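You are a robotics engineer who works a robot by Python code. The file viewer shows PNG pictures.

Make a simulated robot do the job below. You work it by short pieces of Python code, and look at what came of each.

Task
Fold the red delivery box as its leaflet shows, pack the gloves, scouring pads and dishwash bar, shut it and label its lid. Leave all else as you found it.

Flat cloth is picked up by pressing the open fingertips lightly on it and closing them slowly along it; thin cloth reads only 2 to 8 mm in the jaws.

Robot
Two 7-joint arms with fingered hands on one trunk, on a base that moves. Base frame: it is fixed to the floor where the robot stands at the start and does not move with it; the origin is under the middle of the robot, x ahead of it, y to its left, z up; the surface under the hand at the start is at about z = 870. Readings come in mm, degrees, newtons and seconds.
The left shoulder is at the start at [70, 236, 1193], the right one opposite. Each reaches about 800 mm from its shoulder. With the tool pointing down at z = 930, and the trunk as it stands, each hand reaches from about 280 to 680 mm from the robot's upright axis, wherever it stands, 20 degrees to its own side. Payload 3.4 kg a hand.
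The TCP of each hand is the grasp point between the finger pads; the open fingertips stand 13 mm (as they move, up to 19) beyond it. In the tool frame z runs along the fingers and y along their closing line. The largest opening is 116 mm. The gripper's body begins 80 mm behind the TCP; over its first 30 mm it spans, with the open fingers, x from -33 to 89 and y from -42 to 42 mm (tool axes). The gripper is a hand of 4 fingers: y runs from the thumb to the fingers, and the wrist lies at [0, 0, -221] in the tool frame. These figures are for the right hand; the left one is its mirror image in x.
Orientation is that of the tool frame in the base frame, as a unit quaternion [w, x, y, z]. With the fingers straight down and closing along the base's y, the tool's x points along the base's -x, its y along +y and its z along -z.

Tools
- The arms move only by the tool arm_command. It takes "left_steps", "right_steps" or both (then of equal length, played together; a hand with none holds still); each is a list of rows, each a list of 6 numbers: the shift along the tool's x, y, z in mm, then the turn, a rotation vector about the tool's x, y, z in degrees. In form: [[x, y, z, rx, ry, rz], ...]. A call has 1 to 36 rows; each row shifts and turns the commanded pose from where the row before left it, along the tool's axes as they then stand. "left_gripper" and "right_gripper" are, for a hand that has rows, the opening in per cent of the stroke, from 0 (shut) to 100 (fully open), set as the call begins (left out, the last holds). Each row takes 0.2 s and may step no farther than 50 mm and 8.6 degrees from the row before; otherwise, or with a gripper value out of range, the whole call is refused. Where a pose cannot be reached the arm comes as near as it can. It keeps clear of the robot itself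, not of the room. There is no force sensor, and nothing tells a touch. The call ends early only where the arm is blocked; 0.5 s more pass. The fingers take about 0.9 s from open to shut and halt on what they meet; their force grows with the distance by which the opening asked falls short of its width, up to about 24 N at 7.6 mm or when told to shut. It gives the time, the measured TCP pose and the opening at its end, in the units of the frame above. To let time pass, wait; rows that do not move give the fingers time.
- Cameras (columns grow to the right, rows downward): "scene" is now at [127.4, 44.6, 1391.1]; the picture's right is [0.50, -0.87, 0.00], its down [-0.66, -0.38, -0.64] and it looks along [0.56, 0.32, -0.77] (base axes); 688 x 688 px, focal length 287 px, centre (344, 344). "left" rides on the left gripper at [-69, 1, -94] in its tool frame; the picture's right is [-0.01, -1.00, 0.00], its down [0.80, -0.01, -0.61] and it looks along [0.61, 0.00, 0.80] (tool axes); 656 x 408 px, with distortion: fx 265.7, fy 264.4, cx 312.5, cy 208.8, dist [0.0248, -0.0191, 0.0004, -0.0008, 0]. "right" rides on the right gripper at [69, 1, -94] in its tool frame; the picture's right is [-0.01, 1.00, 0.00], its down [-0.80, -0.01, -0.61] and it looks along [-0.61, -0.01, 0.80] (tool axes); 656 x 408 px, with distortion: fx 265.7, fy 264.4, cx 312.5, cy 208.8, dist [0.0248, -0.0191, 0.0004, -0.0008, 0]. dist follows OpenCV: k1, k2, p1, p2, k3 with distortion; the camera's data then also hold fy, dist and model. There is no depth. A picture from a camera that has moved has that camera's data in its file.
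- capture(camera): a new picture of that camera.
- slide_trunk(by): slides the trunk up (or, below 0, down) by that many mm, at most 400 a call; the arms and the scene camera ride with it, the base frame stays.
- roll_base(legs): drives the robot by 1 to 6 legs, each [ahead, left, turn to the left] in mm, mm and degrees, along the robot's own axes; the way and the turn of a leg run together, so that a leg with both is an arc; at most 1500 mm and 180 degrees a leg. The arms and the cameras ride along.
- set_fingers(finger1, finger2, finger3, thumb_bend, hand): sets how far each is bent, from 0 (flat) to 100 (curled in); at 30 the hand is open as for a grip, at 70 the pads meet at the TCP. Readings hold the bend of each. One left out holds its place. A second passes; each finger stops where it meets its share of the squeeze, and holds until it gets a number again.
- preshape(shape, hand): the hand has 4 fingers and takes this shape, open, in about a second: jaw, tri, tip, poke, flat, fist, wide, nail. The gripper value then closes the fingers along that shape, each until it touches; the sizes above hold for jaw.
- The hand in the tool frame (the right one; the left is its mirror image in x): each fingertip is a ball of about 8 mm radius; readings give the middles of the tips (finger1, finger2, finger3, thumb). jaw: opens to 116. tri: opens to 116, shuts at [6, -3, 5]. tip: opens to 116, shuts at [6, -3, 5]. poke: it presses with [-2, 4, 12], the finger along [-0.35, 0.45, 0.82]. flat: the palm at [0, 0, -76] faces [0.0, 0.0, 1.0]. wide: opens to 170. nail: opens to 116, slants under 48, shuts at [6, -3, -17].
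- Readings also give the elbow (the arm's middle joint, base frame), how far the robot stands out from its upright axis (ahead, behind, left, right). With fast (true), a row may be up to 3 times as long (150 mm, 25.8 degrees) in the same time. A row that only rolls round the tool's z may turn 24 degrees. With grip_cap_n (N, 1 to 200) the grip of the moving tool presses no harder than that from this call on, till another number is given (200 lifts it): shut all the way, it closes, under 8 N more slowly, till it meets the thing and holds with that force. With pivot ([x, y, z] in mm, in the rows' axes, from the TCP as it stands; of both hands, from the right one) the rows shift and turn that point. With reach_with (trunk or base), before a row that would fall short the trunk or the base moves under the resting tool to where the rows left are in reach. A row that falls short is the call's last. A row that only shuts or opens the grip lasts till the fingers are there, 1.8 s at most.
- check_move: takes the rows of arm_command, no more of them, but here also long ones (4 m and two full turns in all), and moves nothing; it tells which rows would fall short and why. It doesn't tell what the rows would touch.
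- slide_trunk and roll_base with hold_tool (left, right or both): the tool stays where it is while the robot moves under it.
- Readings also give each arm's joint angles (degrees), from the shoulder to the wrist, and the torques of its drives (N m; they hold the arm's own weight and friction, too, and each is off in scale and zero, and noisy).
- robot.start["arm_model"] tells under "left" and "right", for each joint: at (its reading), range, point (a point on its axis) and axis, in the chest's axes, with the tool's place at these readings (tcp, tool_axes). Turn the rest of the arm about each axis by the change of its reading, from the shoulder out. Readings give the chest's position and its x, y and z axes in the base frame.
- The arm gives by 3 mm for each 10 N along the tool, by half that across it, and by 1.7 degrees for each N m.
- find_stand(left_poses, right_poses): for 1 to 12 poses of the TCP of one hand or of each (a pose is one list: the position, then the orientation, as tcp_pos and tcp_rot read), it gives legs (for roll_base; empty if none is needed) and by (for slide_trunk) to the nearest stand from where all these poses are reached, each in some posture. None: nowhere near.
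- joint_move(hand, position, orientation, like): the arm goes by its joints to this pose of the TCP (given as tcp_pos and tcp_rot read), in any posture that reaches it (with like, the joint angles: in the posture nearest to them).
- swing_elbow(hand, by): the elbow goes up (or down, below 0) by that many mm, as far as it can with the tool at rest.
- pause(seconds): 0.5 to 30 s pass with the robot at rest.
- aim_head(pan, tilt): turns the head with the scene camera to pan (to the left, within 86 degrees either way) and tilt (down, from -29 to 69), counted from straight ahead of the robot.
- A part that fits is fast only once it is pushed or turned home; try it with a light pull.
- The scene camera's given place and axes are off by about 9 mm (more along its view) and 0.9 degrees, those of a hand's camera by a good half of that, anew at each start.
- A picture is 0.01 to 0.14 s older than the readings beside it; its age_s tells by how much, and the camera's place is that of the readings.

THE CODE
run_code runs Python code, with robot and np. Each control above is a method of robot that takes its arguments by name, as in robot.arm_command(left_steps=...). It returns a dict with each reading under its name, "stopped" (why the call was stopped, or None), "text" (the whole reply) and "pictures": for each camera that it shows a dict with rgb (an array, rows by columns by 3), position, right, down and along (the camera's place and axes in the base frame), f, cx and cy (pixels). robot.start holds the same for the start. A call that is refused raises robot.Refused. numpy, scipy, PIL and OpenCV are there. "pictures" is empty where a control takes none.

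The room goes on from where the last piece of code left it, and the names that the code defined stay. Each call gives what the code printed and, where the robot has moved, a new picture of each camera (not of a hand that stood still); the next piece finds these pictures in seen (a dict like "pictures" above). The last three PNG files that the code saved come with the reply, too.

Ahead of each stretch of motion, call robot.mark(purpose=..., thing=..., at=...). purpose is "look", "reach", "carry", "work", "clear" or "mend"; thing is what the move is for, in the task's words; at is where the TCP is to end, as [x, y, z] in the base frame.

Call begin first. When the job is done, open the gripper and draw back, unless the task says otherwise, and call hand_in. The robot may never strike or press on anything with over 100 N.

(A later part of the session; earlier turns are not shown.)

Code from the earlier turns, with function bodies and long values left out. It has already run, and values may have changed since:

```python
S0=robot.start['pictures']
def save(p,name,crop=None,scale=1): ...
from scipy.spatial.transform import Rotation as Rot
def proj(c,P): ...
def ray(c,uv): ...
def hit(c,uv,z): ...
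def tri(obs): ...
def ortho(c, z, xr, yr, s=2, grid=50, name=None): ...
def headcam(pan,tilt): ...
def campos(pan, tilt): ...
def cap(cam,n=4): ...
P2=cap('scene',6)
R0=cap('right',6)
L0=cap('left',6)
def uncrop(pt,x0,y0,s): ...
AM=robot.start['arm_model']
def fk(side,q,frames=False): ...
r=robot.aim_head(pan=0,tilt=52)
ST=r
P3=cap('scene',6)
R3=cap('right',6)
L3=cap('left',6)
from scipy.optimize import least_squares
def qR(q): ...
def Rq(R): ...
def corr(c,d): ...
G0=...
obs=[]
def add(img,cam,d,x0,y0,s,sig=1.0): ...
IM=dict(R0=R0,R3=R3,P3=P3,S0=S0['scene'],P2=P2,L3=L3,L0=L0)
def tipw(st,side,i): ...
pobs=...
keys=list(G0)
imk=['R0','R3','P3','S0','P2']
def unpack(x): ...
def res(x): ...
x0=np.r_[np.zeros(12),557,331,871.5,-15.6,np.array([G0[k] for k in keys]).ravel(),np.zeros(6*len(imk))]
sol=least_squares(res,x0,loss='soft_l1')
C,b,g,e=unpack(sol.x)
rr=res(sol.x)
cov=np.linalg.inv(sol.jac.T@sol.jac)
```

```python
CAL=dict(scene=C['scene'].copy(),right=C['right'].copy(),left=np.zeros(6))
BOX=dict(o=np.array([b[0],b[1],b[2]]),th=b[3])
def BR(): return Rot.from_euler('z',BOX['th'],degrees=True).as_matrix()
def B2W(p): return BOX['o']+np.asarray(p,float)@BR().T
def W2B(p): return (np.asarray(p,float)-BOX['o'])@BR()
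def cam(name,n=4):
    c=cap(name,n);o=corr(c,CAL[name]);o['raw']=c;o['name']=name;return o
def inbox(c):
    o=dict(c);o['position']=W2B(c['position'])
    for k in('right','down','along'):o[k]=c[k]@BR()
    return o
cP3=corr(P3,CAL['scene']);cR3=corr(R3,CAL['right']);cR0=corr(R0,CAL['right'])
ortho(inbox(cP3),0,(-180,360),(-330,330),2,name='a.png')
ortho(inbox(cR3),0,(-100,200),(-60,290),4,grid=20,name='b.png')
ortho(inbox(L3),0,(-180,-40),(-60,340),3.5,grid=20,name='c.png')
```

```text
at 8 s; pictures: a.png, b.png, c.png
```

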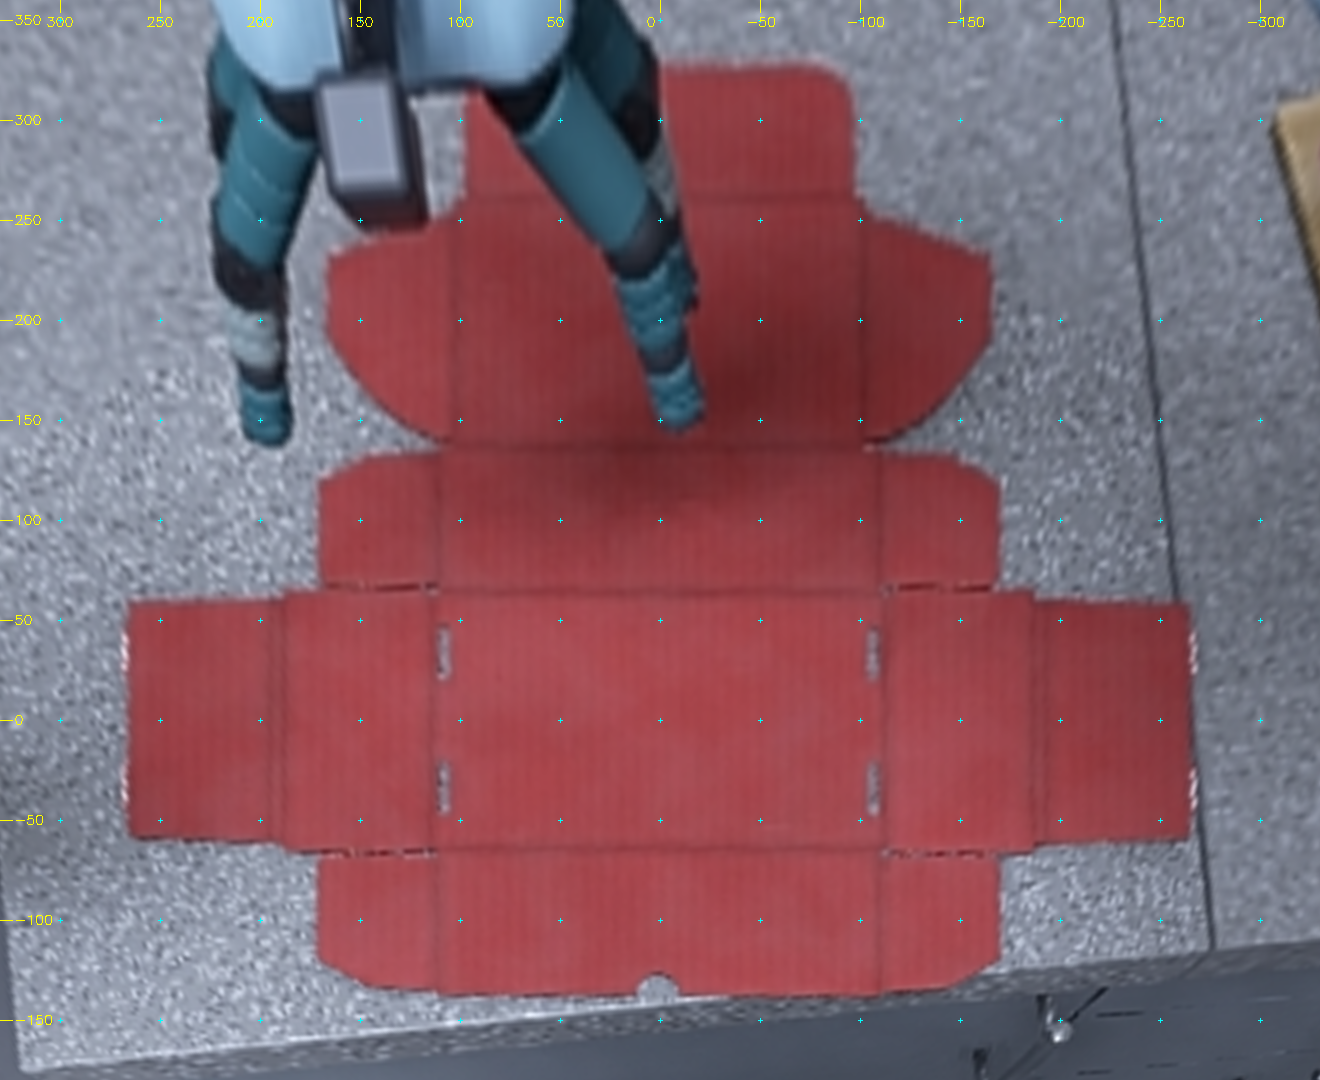

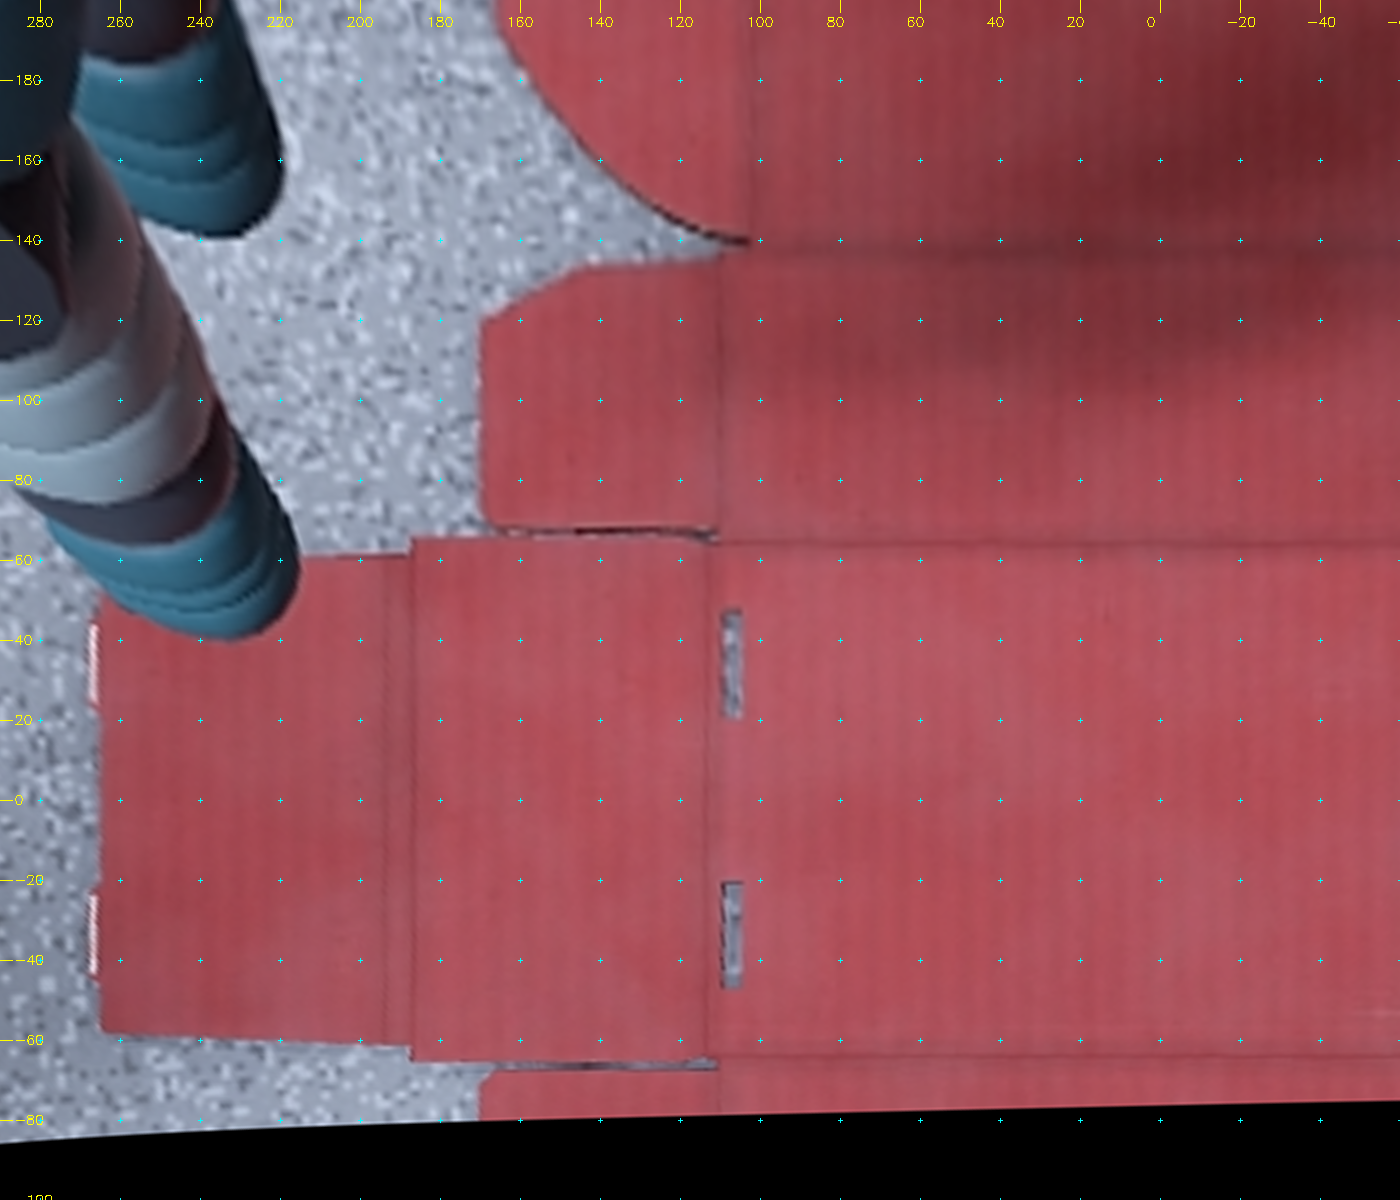

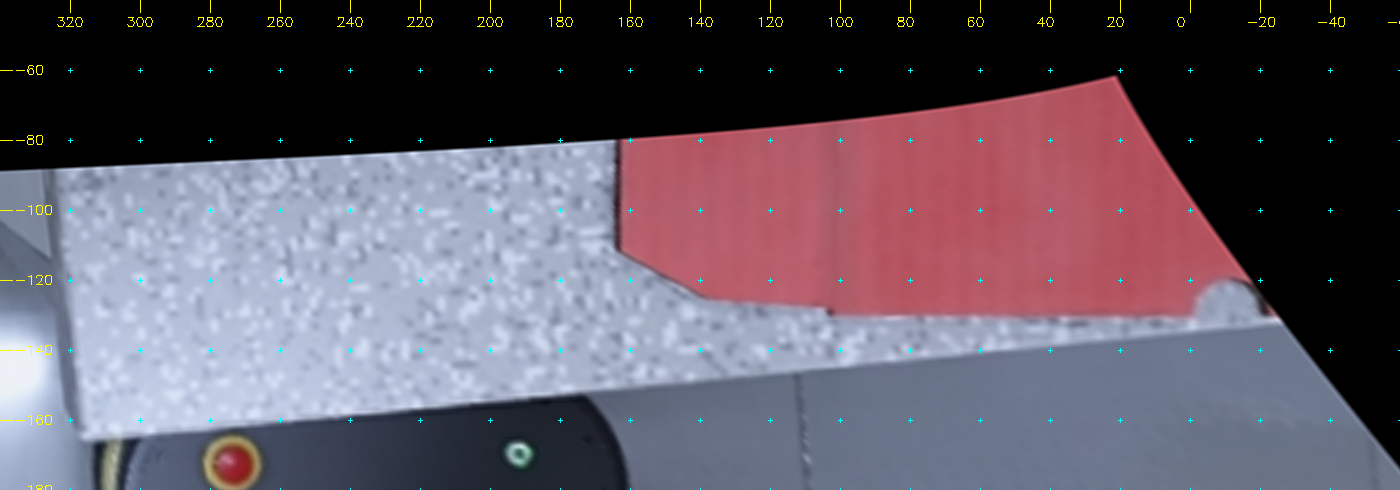

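```python
from scipy.spatial.transform import Slerp
from scipy.interpolate import PchipInterpolator
def unit(v): v=np.asarray(v,float);return v/np.linalg.norm(v)
def frame(z,y=None,x=None):
    z=unit(z)
    if y is not None:
        y=np.asarray(y,float);y=unit(y-z*(y@z));x=np.cross(y,z)
    else:
        x=np.asarray(x,float);x=unit(x-z*(x@z));y=np.cross(z,x)
    return np.array([x,y,z]).T
def dirn(yaw,pitch):
    a,p=np.radians([yaw,pitch]);return np.array([np.cos(p)*np.cos(a),np.cos(p)*np.sin(a),-np.sin(p)])
def nat(yaw,pitch,roll=0):
    # tool z toward yaw, pitched down; roll 0: tool x to the left of it, tool y up/forward
    a=np.radians(yaw);R=frame(dirn(yaw,pitch),x=[-np.sin(a),np.cos(a),0])
    return R@Rot.from_euler('z',roll,degrees=True).as_matrix()
def bp(p,R): return (B2W(p),BR()@R)      # box-frame pose -> world pose
def tob(P): return (W2B(P[0]),BR().T@P[1])
def meas(side,st=None):
    st=st or ST;return (np.array(st[side+'_tcp_pos'],float),qR(st[side+'_tcp_rot']))
CMD={s:meas(s) for s in('left','right')}
def rows_of(start,poses):
    out=[];p,R=start
    for q,S in poses:
        out.append(list(R.T@(q-p))+list(np.degrees(Rot.from_matrix(R.T@S).as_rotvec())));p,R=q,S
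    return [[float(v) for v in r] for r in out]
def path(way,n,ease=True,ts=None):
    # smooth path through poses way (first = start), n rows
    P=np.array([w[0] for w in way]);Rs=Rot.from_matrix([w[1] for w in way])
    if ts is None:
        d=[max(np.linalg.norm(P[i+1]-P[i])/45,np.degrees((Rs[i].inv()*Rs[i+1]).magnitude())/8,1e-3) for i in range(len(way)-1)]
        ts=np.r_[0,np.cumsum(d)]
    ts=np.array(ts,float)/ts[-1]
    s=np.arange(1,n+1)/n
    if ease:
        w=np.minimum(1,np.minimum(np.arange(1,n+1),np.arange(n,0,-1))/2.5);s=np.cumsum(w)/w.sum()
    s=np.clip(s,0,1)
    f=PchipInterpolator(ts,P);sl=Slerp(ts,Rs)
    return [(f(t),sl(t).as_matrix()) for t in s]
def autopath(way,vmax=42,wmax=8,ease=True,nmin=1,ts=None):
    for n in range(nmin,200):
        ps=path(way,n,ease,ts);r=np.array(rows_of(way[0],ps))
        if np.linalg.norm(r[:,:3],axis=1).max()<=vmax and np.linalg.norm(r[:,3:],axis=1).max()<=wmax: return ps
def pad(ps,n,start,front=False):
    k=n-len(ps)
    if front: return [start]*k+list(ps)
    return list(ps)+[ps[-1] if ps else start]*k
def report(st=None):
    st=st or ST
    print('t',st['clock'],'stopped',st['stopped'])
    for s in('left','right'):
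        p,R=meas(s,st);c=CMD[s]
        print(s,'tcp(box)',W2B(p),'err(box)',(p-c[0])@BR(),'rot err',np.degrees(Rot.from_matrix(R@c[1].T).as_rotvec())@BR(),'w',st[s+'_width'],st[s+'_shape'],st[s+'_bend'])
        print('   tips tool',st[s+'_fingertips']);print('   tips box',[list(np.round(W2B(tipw(st,s,i)),1).tolist()) for i in range(4)])
        print('   q',st[s+'_joint angles'],'tau',st[s+'_joint torques'])
def go(L=None,R=None,lg=None,rg=None,quiet=False,**kw):
    global ST
    n=max(len(L or []),len(R or []))
    if L is not None: L=pad(L,n,CMD['left'])
    if R is not None: R=pad(R,n,CMD['right'])
    for i in range(0,n,36):
        a={}
        if L is not None:
            a['left_steps']=rows_of(CMD['left'],L[i:i+36])
            if lg is not None:a['left_gripper']=lg
        if R is not None:
            a['right_steps']=rows_of(CMD['right'],R[i:i+36])
            if rg is not None:a['right_gripper']=rg
        ST=robot.arm_command(**a,**kw)
        if L is not None: CMD['left']=L[i:i+36][-1]
        if R is not None: CMD['right']=R[i:i+36][-1]
        if ST['stopped']: print('STOPPED',ST['stopped'],ST['text'][:600]);break
    if not quiet: report()
    return ST
def check(L=None,R=None):
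    n=max(len(L or []),len(R or []));a={}
    idx=list(range(n)) if n<=36 else list(np.linspace(0,n-1,36).round().astype(int))
    if L is not None: L=pad(L,n,CMD['left']);a['left_steps']=rows_of(CMD['left'],[L[i] for i in idx])
    if R is not None: R=pad(R,n,CMD['right']);a['right_steps']=rows_of(CMD['right'],[R[i] for i in idx])
    r=robot.check_move(**a);print(n,'rows:',r['text']);return r
def ik(side,P,q0=None,st=None):
    st=st or ST;Cc=np.array(st['chest axes']).T;pc=np.array(st['chest position'])
    p=Cc.T@(P[0]-pc);R=Cc.T@P[1];q0=np.array(q0 if q0 is not None else st[side+'_joint angles'],float)
    rg=np.array(AM[side]['range']);mid=rg.mean(1);half=(rg[:,1]-rg[:,0])/2
    def f(q):
        a,B=fk(side,q);return np.r_[(a-p),np.degrees(Rot.from_matrix(B@R.T).as_rotvec())*3,(q-q0)*0.004,0.6*((q-mid)/half)**4]
    s=least_squares(f,np.clip(q0,rg[:,0]+1,rg[:,1]-1),bounds=(rg[:,0],rg[:,1]));return s.x,np.linalg.norm(s.fun[:6])
print(tob(CMD['left']),tob(CMD['right']))
RLdown=frame([0,0,-1],y=[0,1,0])
Lp=autopath([CMD['left'],bp([-30,130,150],RLdown),bp([30,0,45],RLdown)],nmin=16)
RF0=nat(35,28)
Rp=autopath([CMD['right'],bp([-110,-30,130],nat(65,62,-5)),bp([-190,-30,20],RF0),bp([-192,-30,-25],RF0)],nmin=16)
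print(len(Lp),len(Rp));check(Lp,Rp)
print(ik('left',Lp[-1]),ik('right',Rp[-1]))
```

```text
(array([-163.31,  353.16,  221.6 ]), array([[-1.  , -0.04, -0.  ],
       [-0.04,  1.  , -0.  ],
       [ 0.  , -0.  , -1.  ]])) (array([ -2.71,  59.41, 194.2 ]), array([[-1.  , -0.04, -0.  ],
       [-0.04,  1.  , -0.  ],
       [ 0.  , -0.  , -1.  ]]))
16 16
16 rows: right hand would fall short: row 7, 8, 9, 10, 11, 12, 13, 14, 15, 16 (row 7: joint 3, 7 at its end (1 is at the shoulder); short by 20.0 mm and 6.0 degrees; another posture of the arm reaches the last pose; with reach_with the robot looks for a place from which the rows are in reach)
left fingertips at the last pose, as now bent (base frame): [[621.0, 380.0, 911.0], [585.0, 390.0, 911.0], [549.0, 263.0, 911.0], [585.0, 253.0, 911.0]]
right fingertips at the last pose, as now bent (base frame): [[393.0, 384.0, 901.0], [405.0, 348.0, 901.0], [347.0, 328.0, 784.0], [334.0, 364.0, 784.0]]
(array([ 80.22,   8.77, -86.68,  72.57, -99.76,  88.83, -28.45]), np.float64(0.0018163426386462959)) (array([ 13.2 ,  52.84, -92.84, 137.01, -49.81, -58.7 ,  79.45]), np.float64(0.0043909025290434145))
at 8 s; pictures: scene
```

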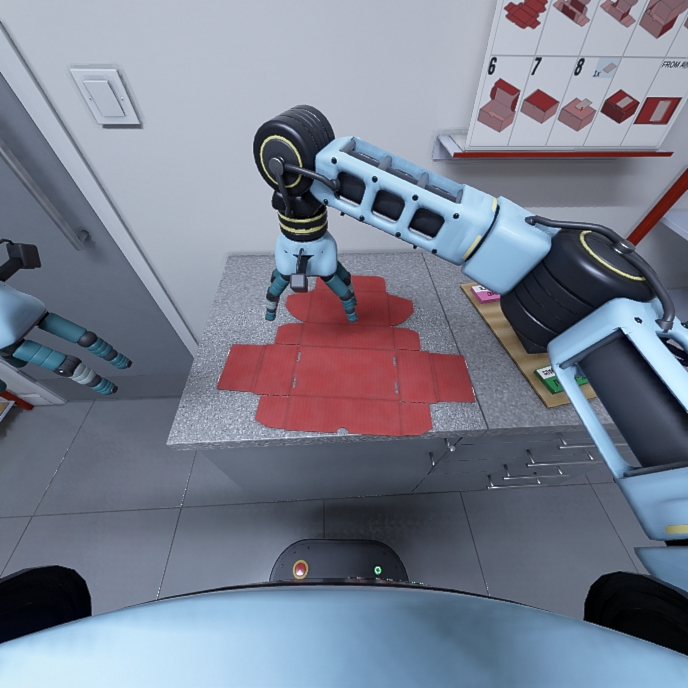

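```python
def track(side,ps,q0=None):
    q=q0 if q0 is not None else ST[side+'_joint angles'];out=[]
    for P in ps:
        q,e=ik(side,P,q);out.append(np.r_[q,e])
    return np.array(out)
def chk1(side,ps):
    idx=list(range(len(ps))) if len(ps)<=36 else list(np.linspace(0,len(ps)-1,36).round().astype(int))
    t=robot.check_move(**{side+'_steps':rows_of(CMD[side],[ps[i] for i in idx])})['text'];return t.split('\n')[0][:230]
for yaw in (15,35,55):
  for pitch in (40,50):
    for roll in (0,90,180,-90):
        RF=nat(yaw,pitch,roll)
        way=[CMD['right'],bp([-195,-30,60],RF),bp([-190,-30,-20],RF),bp([-140,-30,0],RF),bp([-50,-30,55],RF)]
        ps=autopath(way)
        T=track('right',ps[::3]+[ps[-1]])
        print(yaw,pitch,roll,len(ps),chk1('right',ps)[:150],T[-4].round())
```

```text
15 40 0 24 right hand would fall short: row 7, 8, 9, 10, 11, 12, 13, 14, 15, 16 (row 7: joint 1, 7 at its end (1 is at the shoulder); short by 10.0 mm and 3.0 de [ 104.  -13. -126.  144.   43. -103.  153.   18.]
15 40 90 38 right hand would fall short: row 14, 15, 16, 17, 18, 19, 20, 21, 22, 23, 24, 25, 26, 27, 28, 29, 30, 31, 32, 33, 34, 35, 36 (row 14: joint 1, 4, 7 at  [-19.  28. -67. 144. -47. -79. 140.   0.]
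15 40 180 28 right hand would fall short: row 14, 15, 16, 17, 18, 19, 20, 21, 22 (row 14: the arm would meet the robot's body; short by 6.0 mm and 3.0 degrees; ano [  89.   -7. -141.  138. -160.  103.  149.    0.]
15 40 -90 18 right hand would fall short: row 5, 6, 7, 8, 9, 10, 11, 12 (row 5: joint 1, 7 at its end (1 is at the shoulder); short by 6.0 mm and 1.0 degrees; anot [ 111.  -18. -127.  144.   46.  -97.   70.   16.]
15 50 0 23 right hand would fall short: row 7, 8, 9, 10, 11, 12, 13, 14, 15, 20, 21, 22, 23 (row 7: joint 1, 7 at its end (1 is at the shoulder); short by 10.0 m [ 102.   -2. -127.  144.   40.  -91.  143.    8.]
15 50 90 37 right hand would fall short: row 12, 13, 14, 15, 16, 17, 18, 19, 20, 21, 22, 23, 24, 25, 26, 27, 28, 29, 30, 31, 32, 33 (row 12: joint 1, 3, 7 at its  [-12.  26. -65. 141. -32. -87. 139.   0.]
15 50 180 27 right hand would fall short: row 15, 16, 17, 18, 19, 20, 21 (row 15: joint 4 at its end (1 is at the shoulder); short by 4.0 mm and 2.0 degrees; anoth [ 100.    2. -118.  144. -132.   97.  137.   19.]
15 50 -90 18 right hand would fall short: row 6, 7, 8, 9, 10, 11, 12 (row 6: joint 1, 7 at its end (1 is at the shoulder); short by 25.0 mm and 4.0 degrees; anothe [ 117.  -13. -127.  144.   49.  -79.   65.   11.]
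35 40 0 21 right hand would fall short: row 7, 8, 9, 10, 11, 12, 13, 14, 15 (row 7: joint 1, 7 at its end (1 is at the shoulder); short by 7.0 mm and 2.0 degrees [ 114.  -21. -133.  144.   35.  -91.  152.   51.]
35 40 90 34 right hand would fall short: row 15, 16, 17, 18, 19, 20, 21, 22, 23, 24, 25, 26 (row 15: joint 3, 4 at its end (1 is at the shoulder); short by 8.0 mm [  1.  49. -74. 144. -27. -64. 145.   1.]
35 40 180 31 right hand would fall short: row 15, 16, 17, 18, 19, 20, 21, 22, 23, 24, 25, 27, 28 (row 15: joint 4 at its end (1 is at the shoulder); short by 9.0 m [ 107.  -17. -147.  144. -164.   86.  154.   16.]
35 40 -90 19 right hand would fall short: row 7, 8, 9, 10, 11, 12, 13 (row 7: joint 4, 6, 7 at its end (1 is at the shoulder); short by 14.0 mm and 3.0 degrees; an [ 111.  -23. -147.  144.   18.  -84.   71.   15.]
35 50 0 21 right hand would fall short: row 8, 9, 10, 11, 12, 13 (row 8: joint 1, 7 at its end (1 is at the shoulder); short by 21.0 mm and 6.0 degrees; another  [ 138.  -16. -128.  144.   49.  -53.  145.   43.]
35 50 90 34 right hand would fall short: row 15, 17, 18, 19, 20, 21, 22, 23, 24, 25, 26 (row 15: joint 1, 3, 7 at its end (1 is at the shoulder); short by 9.0 mm  [ 16.  44. -81. 144.  -9. -78. 145.   6.]
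35 50 180 30 right hand would fall short: row 15, 16, 17, 18, 19, 20, 21, 22 (row 15: joint 4 at its end (1 is at the shoulder); short by 5.0 mm and 3.0 degrees; a [  49.   24.  -91.  144. -164.  108.   72.   44.]
35 50 -90 18 right hand would fall short: row 7, 8, 9, 10, 11 (row 7: joint 4, 7 at its end (1 is at the shoulder); short by 17.0 mm and 4.0 degrees; another postu [ 146.  -22. -127.  144.   47.  -46.   64.   43.]
55 40 0 19 right hand would fall short: row 7, 8, 9, 10, 11, 12, 13 (row 7: joint 4, 7 at its end (1 is at the shoulder); short by 11.0 mm and 3.0 degrees; anoth [  51.   60. -112.  144.  -14.  -46.   66.    3.]
55 40 90 31 right hand would fall short: row 13, 14, 15, 16, 17, 18, 19, 20, 21, 22, 23, 24, 25 (row 13: joint 3, 7 at its end (1 is at the shoulder); short by 5. [ 22.  62. -83. 144.  -6. -44. 137.   3.]
55 40 180 34 right hand would fall short: row 15, 16, 17, 18, 19, 20, 21, 22, 23, 24, 25, 26, 30, 31, 32, 33, 34 (row 15: joint 4 at its end (1 is at the shoulder) [ -47.    9.  -20.  144. -157.   56.  -42.    1.]
55 40 -90 21 right hand would fall short: row 8, 9, 10, 11, 12, 13, 14, 15 (row 8: joint 4, 7 at its end (1 is at the shoulder); short by 14.0 mm and 4.0 degrees;  [ 44.  67. -90. 144.  18. -29. -50.  54.]
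55 50 0 18 right hand would fall short: row 7, 8, 9, 10, 11 (row 7: joint 4, 7 at its end (1 is at the shoulder); short by 14.0 mm and 3.0 degrees; another postu [ 129.   19. -144.  144.   26.  -26.  105.   48.]
55 50 90 31 right hand would fall short: row 16, 17, 18, 19, 20, 21, 22, 23, 24, 25 (row 16: joint 3, 4, 7 at its end (1 is at the shoulder); short by 11.0 mm and [  53.   55. -105.  144.    9.  -56.  144.    7.]
55 50 180 29 right hand would fall short: row 14, 15, 16, 17, 18, 19, 20, 21, 22, 26, 27, 29 (row 14: joint 4 at its end (1 is at the shoulder); short by 10.0 mm a [ -11.    4.  -31.  144. -164.  105.  -17.   48.]
55 50 -90 20 right hand would fall short: row 8, 9, 10, 11, 12, 13, 14 (row 8: joint 4 at its end (1 is at the shoulder); short by 12.0 mm and 3.0 degrees; another [ -23.   13.  -29.  144. -164.   84.   70.   32.]
at 8 s; pictures: scene
```

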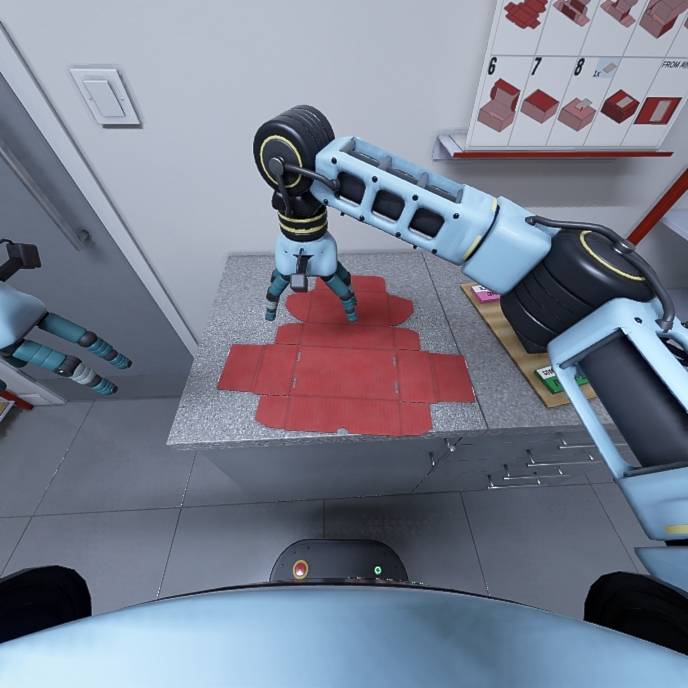

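```python
def at(pt_box,Rbox,off):
    # pose (world) that puts tool-frame point off at box-frame point pt_box
    return bp(np.asarray(pt_box,float)-Rbox@np.asarray(off,float),Rbox)
def wallpt(hu,sgn,ang,r,v,d=9):
    # ball centre touching the outer face of a wall hinged at u=hu (sgn -1 front, +1 back)
    a=np.radians(ang);return np.array([hu+sgn*(r*np.cos(a)+d*np.sin(a)),v,r*np.sin(a)-d*np.cos(a)])
for yaw in (0,15,30):
  for pitch in (50,58):
        RF=nat(yaw,pitch);off=[-19,-66,5]
        way=[CMD['right'],at([-185,-70,40],RF,off),at([-172,-70,-20],RF,off),at([-140,-70,20],RF,off),at([-60,-70,55],RF,off)]
        ps=autopath(way)
        T=track('right',ps[::3]+[ps[-1]])
        print(yaw,pitch,len(ps),chk1('right',ps)[:170],T[-3].round())
```

```text
0 50 24 right hand would fall short: row 8, 9, 10, 11, 12, 13, 14, 15, 16, 17, 19, 22, 23, 24 (row 8: joint 1, 7 at its end (1 is at the shoulder); short by 12.0 mm and 6.0 degre [  92.   17. -121.  138.   36.  -94.  132.    0.]
0 58 23 right hand would fall short: row 8, 9, 10, 11, 12, 13, 14, 15, 16, 18, 20, 21, 22, 23 (row 8: joint 1, 7 at its end (1 is at the shoulder); short by 9.0 mm and 4.0 degree [  94.   25. -114.  135.   47.  -87.  120.    0.]
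15 50 22 right hand would fall short: row 8, 9, 10, 11, 12, 13, 14, 15, 20, 21 (row 8: joint 1, 7 at its end (1 is at the shoulder); short by 12.0 mm and 5.0 degrees; another post [  98.   31. -115.  141.   38.  -81.  108.    0.]
15 58 21 right hand would fall short: row 8, 9, 10, 11, 12, 13, 17 (row 8: joint 1, 7 at its end (1 is at the shoulder); short by 9.0 mm and 4.0 degrees; another posture of the ar [  91.   27. -118.  139.   38.  -81.  110.    0.]
30 50 19 right hand would fall short: row 8, 9, 10, 11 (row 8: joint 1, 7 at its end (1 is at the shoulder); short by 16.0 mm and 6.0 degrees; another posture of the arm reaches t [ 104.   35. -121.  144.   34.  -67.   98.    0.]
30 58 19 right hand would fall short: row 8, 9, 10 (row 8: joint 1, 7 at its end (1 is at the shoulder); short by 8.0 mm and 3.0 degrees; another posture of the arm reaches the la [  92.   38. -107.  138.   46.  -71.   82.    0.]
at 8 s; pictures: scene
```

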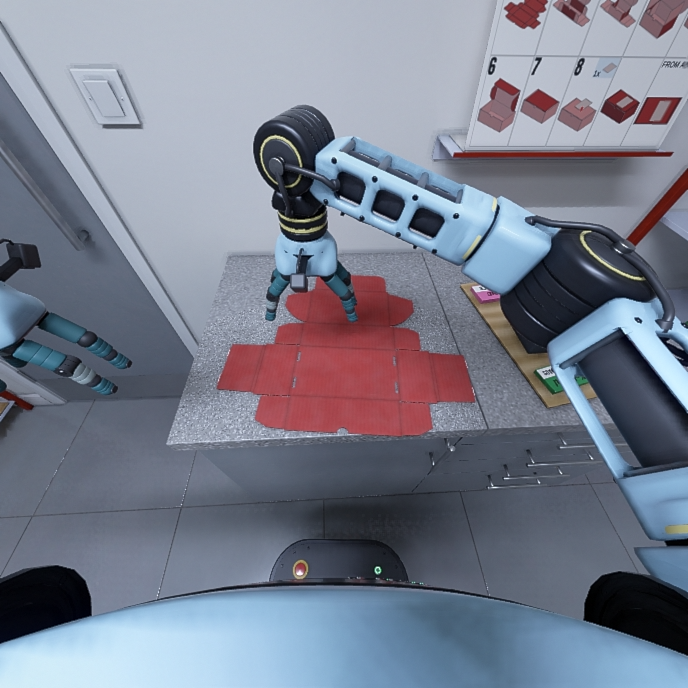

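```python
st2=dict(ST);st2['chest position']=np.array(ST['chest position'])+[0,0,70]
RF=nat(15,55);offU=[0,8,5]
PR0=at([-200,-35,35],RF,offU)
RLn=nat(0,90)
PL0=bp([12,25,60],RLn)
def elb(side,q,st):
    p,R,pts=fk(side,q,True);Cc=np.array(st['chest axes']).T;return [W2B(np.array(st['chest position'])+Cc@pts[i]).round() for i in (3,5)]
for s,P in(('right',PR0),('left',PL0)):
    for q0 in ([20,40,-50,110,0,-60,30],[10,60,-40,120,30,-60,30],[50,30,-60,90,60,-80,30],[60,50,-60,90,60,-80,30]):
        q,e=ik(s,P,q0,st2);print(s,q.round(),round(e,2),elb(s,q,st2))
for s,P,q in(('right',PR0,ik('right',PR0,[20,40,-50,110,0,-60,30],st2)[0]),('left',PL0,ik('left',PL0,[50,30,-60,90,60,-80,30],st2)[0])):
    q0=np.array(ST[s+'_joint angles']);Cc=np.array(st2['chest axes']).T
    print(s,[W2B(st2['chest position']+Cc@fk(s,q0+(q-q0)*t)[0]).round() for t in np.linspace(0,1,9)])
```

```text
right [-18.  25. -61. 140. -31. -85.  46.] 0.0 [array([-458., -338.,  143.]), array([-332.,  -70.,  216.])]
right [-18.  26. -62. 140. -30. -86.  47.] 0.0 [array([-454., -340.,  143.]), array([-332.,  -70.,  216.])]
right [ -2.  31. -72. 140. -24. -92.  59.] 0.0 [array([-390., -361.,  145.]), array([-332.,  -70.,  216.])]
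right [  3.  33. -76. 140. -22. -93.  62.] 0.0 [array([-370., -365.,  148.]), array([-332.,  -70.,  216.])]
left [ 64.  13. -76.  79.  64. -92.  60.] 0.0 [array([-162.,  275.,  281.]), array([ 12.,  25., 281.])]
left [ 66.  14. -77.  79.  66. -91.  60.] 0.0 [array([-161.,  276.,  285.]), array([ 12.,  25., 281.])]
left [ 71.  14. -85.  79.  72. -87.  62.] 0.0 [array([-153.,  280.,  308.]), array([ 12.,  25., 281.])]
left [ 72.  15. -86.  79.  73. -86.  63.] 0.0 [array([-152.,  280.,  312.]), array([ 12.,  25., 281.])]
right [array([ -4.,  59., 265.]), array([-67., 149., 213.]), array([-126.,  215.,  222.]), array([-147.,  242.,  262.]), array([-124.,  230.,  288.]), array([-85., 184., 268.]), array([-69., 116., 199.]), array([-109.,   40.,  106.]), array([-209.,  -37.,   34.])]
left [array([-165.,  351.,  292.]), array([-103.,  240.,  311.]), array([-30., 181., 382.]), array([ 58., 178., 430.]), array([148., 186., 406.]), array([206., 160., 314.]), array([197., 101., 196.]), array([121.,  45., 101.]), array([12., 25., 60.])]
at 8 s; pictures: none, as the robot has not moved
```

```python
robot.mark(purpose="reach",thing="red delivery box (front wall)",at=list(map(float,PR0[0])))
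ST=robot.slide_trunk(by=70)
CMD={s:meas(s) for s in('left','right')}
qr=ik('right',PR0,[5,35,-72,138,-24,-90,59])[0];print(qr)
try:
    ST=robot.joint_move(hand='right',position=list(map(float,PR0[0])),orientation=list(map(float,Rq(PR0[1]))),like=list(map(float,qr)))
    CMD['right']=PR0
    print(ST['text'][:200])
except robot.Refused as ex: print('refused',ex)
report()
```

```text
[-13.58  27.42 -64.07 139.8  -28.59 -87.4   49.71]
refused it found no way there; nothing moved
t 8.9 stopped None
left tcp(box) [-163.35  353.67  290.8 ] err(box) [0. 0. 0.] rot err [0. 0. 0.] w 115.5 jaw [30.0, 30.0, 30.0, 30.0]
   tips tool [[-19.5, 66.0, 5.1], [19.3, 66.0, 5.7], [19.6, -65.9, 4.8], [-19.5, -65.7, 4.9]]
   tips box [[-146.4, 420.4, 285.6], [-185.2, 418.9, 285.1], [-180.4, 287.1, 286.1], [-141.4, 288.8, 285.9]]
   q [29.6, 106.5, -10.0, 129.5, -65.7, 96.3, -54.9] tau [4.12, 7.34, 4.91, -2.43, 0.1, -0.06, -0.06]
right tcp(box) [ -1.96  61.18 263.7 ] err(box) [0. 0. 0.] rot err [0. 0. 0.] w 116.0 jaw [30.0, 30.0, 30.0, 30.0]
   tips tool [[18.8, 66.0, 5.1], [-18.7, 65.1, 5.3], [-19.4, -66.2, 5.3], [19.1, -65.8, 4.9]]
   tips box [[-23.2, 126.4, 258.5], [14.4, 126.9, 258.2], [19.8, -4.3, 258.5], [-18.7, -5.3, 259.0]]
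   q [93.3, 2.0, -76.6, 72.2, -91.0, 103.9, 160.5] tau [13.03, 1.34, 6.25, 0.15, 0.13, -0.14, 0.02]
at 9 s; pictures: scene, right, left
```

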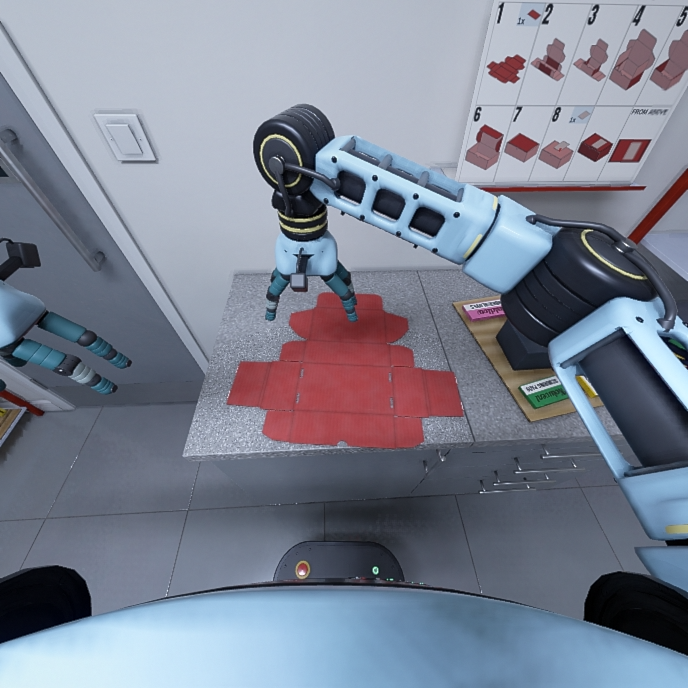

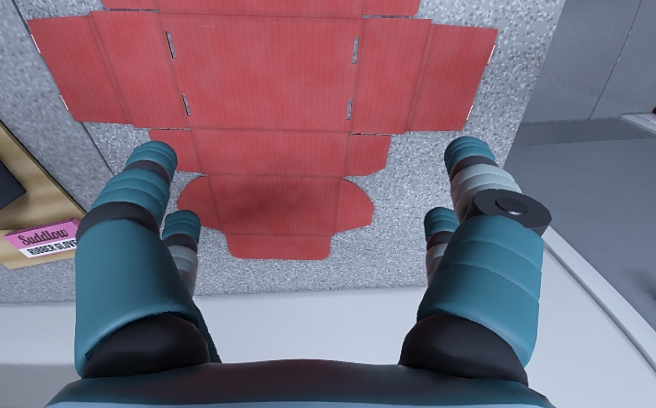

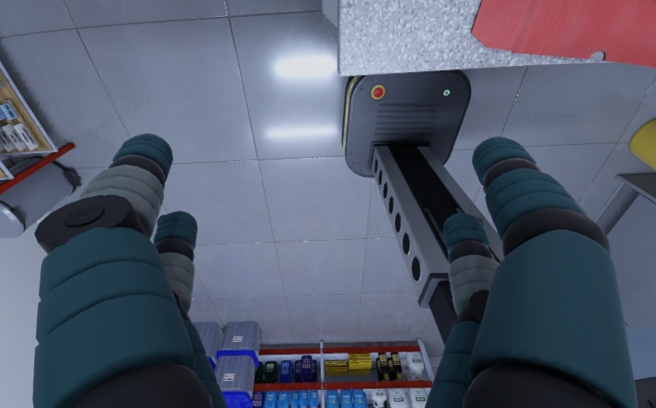

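```python
def fkw(side,q,st=None):
    st=st or ST;Cc=np.array(st['chest axes']).T;p,R,pts=fk(side,q,True);pc=np.array(st['chest position'])
    return pc+Cc@p,Cc@R,[pc+Cc@x for x in pts]
def viamid(side,qa,qb,q6=-25):
    qa=np.array(qa,float);qb=np.array(qb,float);rg=np.array(AM[side]['range'])
    def full(x): return np.r_[x[:5],q6,x[5]]
    def tr(qm): return [fkw(side,qa+(qm-qa)*t) for t in np.linspace(0,1,7)]+[fkw(side,qm+(qb-qm)*t) for t in np.linspace(0,1,7)[1:]]
    def f(x):
        qm=full(x);T=tr(qm);P=np.array([t[0] for t in T]);Wr=np.array([t[2][5] for t in T])
        return np.r_[np.diff(P,axis=0).ravel(),0.5*np.diff(Wr,axis=0).ravel(),0.25*(qm-(qa+qb)/2)]
    m=(qa+qb)/2;s=least_squares(f,m[[0,1,2,3,4,6]],bounds=(rg[[0,1,2,3,4,6],0]+8,rg[[0,1,2,3,4,6],1]-8));qm=full(s.x)
    for t in tr(qm): print(W2B(t[0]).round(),'wrist',W2B(t[2][5]).round(),'elbow',W2B(t[2][3]).round())
    return qm
qmr=viamid('right',ST['right_joint angles'],qr);print(qmr)
ql=ik('left',PL0,[60,20,-70,85,60,-90,60])[0];print(ql)
qml=viamid('left',ST['left_joint angles'],ql);print(qml)
```

```text
[ -5.  59. 266.] wrist [ -5.  59. 487.] elbow [-121. -214.  415.]
[-21.  86. 221.] wrist [ -5.  21. 432.] elbow [-119. -259.  393.]
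[-51. 105. 195.] wrist [-17. -19. 375.] elbow [-127. -304.  372.]
[-81. 112. 186.] wrist [-44. -61. 320.] elbow [-143. -347.  354.]
[-96. 102. 188.] wrist [ -84. -102.  273.] elbow [-167. -388.  339.]
[-95.  71. 187.] wrist [-135. -141.  239.] elbow [-199. -425.  329.]
[-89.  15. 173.] wrist [-194. -173.  223.] elbow [-236. -457.  326.]
[-101.   33.  164.] wrist [-225. -145.  208.] elbow [-238. -440.  284.]
[-112.   41.  153.] wrist [-255. -120.  202.] elbow [-254. -423.  240.]
[-122.   37.  135.] wrist [-283. -100.  202.] elbow [-284. -404.  200.]
[-137.   22.  108.] wrist [-305.  -84.  207.] elbow [-326. -385.  168.]
[-164.   -4.   73.] wrist [-321.  -74.  212.] elbow [-379. -366.  147.]
[-209.  -37.   34.] wrist [-332.  -70.  216.] elbow [-438. -346.  142.]
[  69.67   59.09 -109.98  136.    -40.78  -25.    104.74]
[ 73.16  14.42 -87.48  78.69  74.35 -85.15  62.51]
[-166.  351.  292.] wrist [-166.  351.  514.] elbow [-432.  493.  470.]
[-132.  272.  257.] wrist [-150.  357.  460.] elbow [-418.  501.  440.]
[-100.  200.  248.] wrist [-140.  350.  405.] elbow [-403.  504.  411.]
[-67. 149. 251.] wrist [-137.  333.  352.] elbow [-388.  504.  382.]
[-34. 122. 246.] wrist [-142.  307.  302.] elbow [-372.  500.  354.]
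[ -8. 113. 219.] wrist [-155.  274.  258.] elbow [-357.  492.  328.]
[ -0. 115. 168.] wrist [-177.  238.  220.] elbow [-341.  481.  303.]
[ 52. 129. 137.] wrist [-136.  216.  213.] elbow [-306.  460.  283.]
[ 84. 129. 100.] wrist [-97. 187. 214.] elbow [-269.  432.  272.]
[ 93. 115.  67.] wrist [-61. 152. 221.] elbow [-232.  400.  270.]
[82. 90. 45.] wrist [-30. 113. 235.] elbow [-199.  363.  278.]
[53. 59. 42.] wrist [ -5.  70. 255.] elbow [-172.  323.  293.]
[12. 25. 60.] wrist [ 12.  25. 281.] elbow [-152.  280.  315.]
[ 37.31  70.21 -72.67 131.52 -29.55 -25.     3.02]
at 9 s; pictures: none, as the robot has not moved
```

```python
def jm(side,q):
    global ST
    p,R,_=fkw(side,q)
    ST=robot.joint_move(hand=side,position=list(map(float,p)),orientation=list(map(float,Rq(R))),like=list(map(float,q)))
    CMD[side]=(p,R)
try:
    jm('right',qmr)
    report()
    Rp=autopath([CMD['right'],bp([-150,-10,120],nat(40,40,-5)),PR0])
    print(chk1('right',Rp));print(track('right',Rp).round())
except robot.Refused as ex: print('refused',ex)
```

```text
t 11.7 stopped None
left tcp(box) [-163.39  353.45  291.2 ] err(box) [-0.04 -0.22  0.4 ] rot err [ 0.02 -0.11 -0.  ] w 115.5 jaw [30.0, 30.0, 30.0, 30.0]
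   tips tool [[-19.5, 66.0, 5.1], [19.3, 66.0, 5.7], [19.6, -65.9, 4.8], [-19.5, -65.7, 4.9]]
   tips box [[-146.4, 420.1, 286.0], [-185.2, 418.7, 285.5], [-180.5, 286.8, 286.5], [-141.4, 288.5, 286.3]]
   q [30.6, 105.7, -11.2, 129.6, -66.4, 96.5, -54.8] tau [4.19, 7.34, 4.91, -1.89, 0.08, -0.01, 0.0]
right tcp(box) [-87.77  15.81 171.3 ] err(box) [ 0.96  0.96 -1.58] rot err [0.14 0.18 0.18] w 116.1 jaw [30.0, 30.0, 30.0, 30.0]
   tips tool [[18.8, 66.0, 5.1], [-18.7, 65.1, 5.3], [-19.4, -66.2, 5.3], [19.1, -65.8, 4.9]]
   tips box [[-91.4, 40.7, 235.4], [-59.0, 22.1, 232.5], [-78.7, -0.5, 104.7], [-112.2, 18.3, 107.1]]
   q [67.5, 59.3, -108.4, 135.8, -41.1, -24.5, 104.0] tau [7.76, 1.64, 5.27, 3.32, -0.25, -0.32, 0.1]
right hand would fall short: row 3, 4, 5, 6 (row 3: joint 4 at its end (1 is at the shoulder); short by 11.0 mm and 4.0 degrees; the last pose is in reach with the trunk moved by 50.0 mm; with reach_with the robot looks for a plac
[[ 59.  60. -99. 138. -26. -26.  87.   0.]
 [ 53.  60. -94. 142. -13. -34.  72.   0.]
 [ 15.  52. -60. 144.   5. -44.  38.   6.]
 [-18.  24. -36. 144.   7. -58.  -1.  17.]
 [-31.   5. -37. 144.  -9. -66. -15.  20.]
 [-40.  -0. -40. 144. -21. -63. -11.  16.]
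 [-37.   9. -45. 144. -28. -68.   7.   8.]
 [-29.  18. -51. 143. -30. -75.  26.   0.]
 [-27.  20. -54. 141. -33. -79.  35.   0.]
 [-26.  21. -56. 139. -34. -81.  40.   0.]]
at 12 s; pictures: scene, right
```

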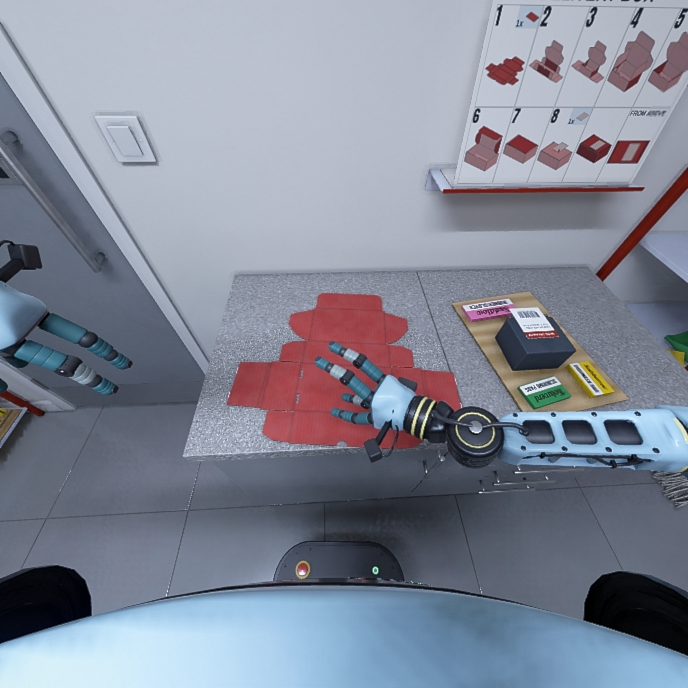

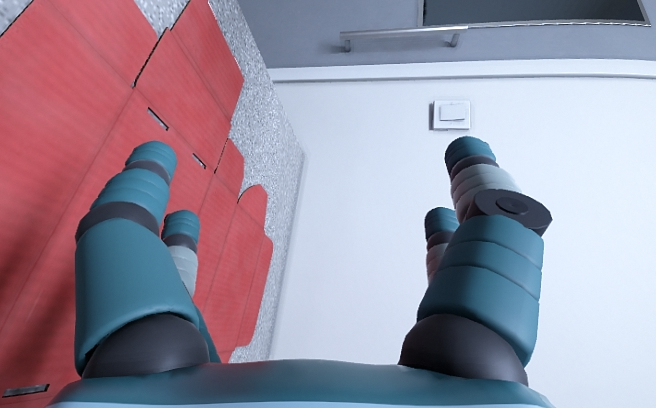

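```python
P4=cam('scene');R4=cam('right')
def jpath(side,qa,qb,Pend,n=7):
    qa=np.array(qa,float);way=[CMD[side]]+[fkw(side,qa+(qb-qa)*t)[:2] for t in np.linspace(0,1,n)[1:-1]]+[Pend]
    return way
RF=nat(18,57);PR0=at([-185,-35,25],RF,offU)
qr=ik('right',PR0,[10,40,-78,138,-24,-90,59])[0];print(qr)
Rp=autopath(jpath('right',ST['right_joint angles'],qr,PR0))
t=chk1('right',Rp);print(len(Rp),t)
if 'fall short' not in t:
    go(R=Rp,rg=0,quiet=True)
    PL0=bp([12,25,70],RLn)
    ql=ik('left',PL0,[60,20,-70,85,60,-90,60])[0]
    qml=viamid('left',ST['left_joint angles'],ik('left',bp([12,45,130],RLn),ql)[0])
    robot.mark(purpose="reach",thing="red delivery box (bottom panel)",at=list(map(float,PL0[0])))
    jm('left',qml);report()
save(P4,'a.png',(300,330,500,480),6)
```

```text
[ -3.51  30.77 -66.1  137.6  -17.81 -88.02  52.44]
10 every row is in reach
[-167.  351.  292.] wrist [-167.  351.  513.] elbow [-432.  493.  466.]
[-135.  270.  261.] wrist [-154.  354.  465.] elbow [-421.  500.  441.]
[-105.  198.  258.] wrist [-147.  347.  416.] elbow [-409.  503.  416.]
[-74. 147. 268.] wrist [-145.  331.  369.] elbow [-395.  504.  393.]
[-40. 123. 271.] wrist [-149.  308.  326.] elbow [-380.  502.  370.]
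[-11. 119. 252.] wrist [-160.  280.  287.] elbow [-364.  497.  350.]
[  2. 129. 207.] wrist [-177.  249.  253.] elbow [-348.  490.  331.]
[ 56. 142. 182.] wrist [-136.  229.  252.] elbow [-309.  472.  314.]
[ 88. 141. 150.] wrist [-95. 202. 258.] elbow [-268.  448.  309.]
[ 97. 127. 121.] wrist [-59. 168. 272.] elbow [-228.  418.  314.]
[ 84. 103. 104.] wrist [-28. 130. 293.] elbow [-194.  384.  328.]
[ 54.  74. 107.] wrist [ -4.  89. 320.] elbow [-166.  345.  352.]
[ 12.  45. 130.] wrist [ 12.  45. 351.] elbow [-147.  303.  380.]
t 17.8 stopped None
left tcp(box) [  3.55 129.75 208.5 ] err(box) [1.07 1.09 1.22] rot err [0.11 0.14 0.1 ] w 115.6 jaw [30.0, 30.0, 30.0, 30.0]
   tips tool [[-19.5, 66.0, 5.1], [19.3, 66.0, 5.7], [19.6, -65.9, 4.8], [-19.5, -65.7, 4.9]]
   tips box [[-32.4, 74.3, 188.6], [-25.1, 69.6, 226.4], [47.5, 179.7, 226.5], [40.6, 183.9, 188.2]]
   q [41.9, 75.3, -72.3, 135.7, -25.6, -25.1, 1.8] tau [6.0, 3.51, 5.08, 2.54, -0.37, -0.05, -0.02]
right tcp(box) [-193.79  -38.59   25.9 ] err(box) [ 0.18 -0.68  1.07] rot err [ 0.18  0.03 -0.01] w 0.0 jaw [71.0, 71.0, 72.0, 70.0]
   tips tool [[19.7, 7.3, 4.8], [-18.6, 4.7, 3.8], [-18.8, -3.7, 3.9], [18.1, -3.5, 3.3]]
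   tips box [[-191.6, -17.2, 25.9], [-182.3, -54.4, 25.2], [-188.9, -56.8, 20.6], [-200.5, -21.7, 21.3]]
   q [46.0, 34.6, -106.1, 138.4, 2.5, -93.1, 90.5] tau [6.08, 0.97, 3.97, 4.22, -0.42, -0.15, 0.08]
at 18 s; pictures: scene, right, left, a.png
```

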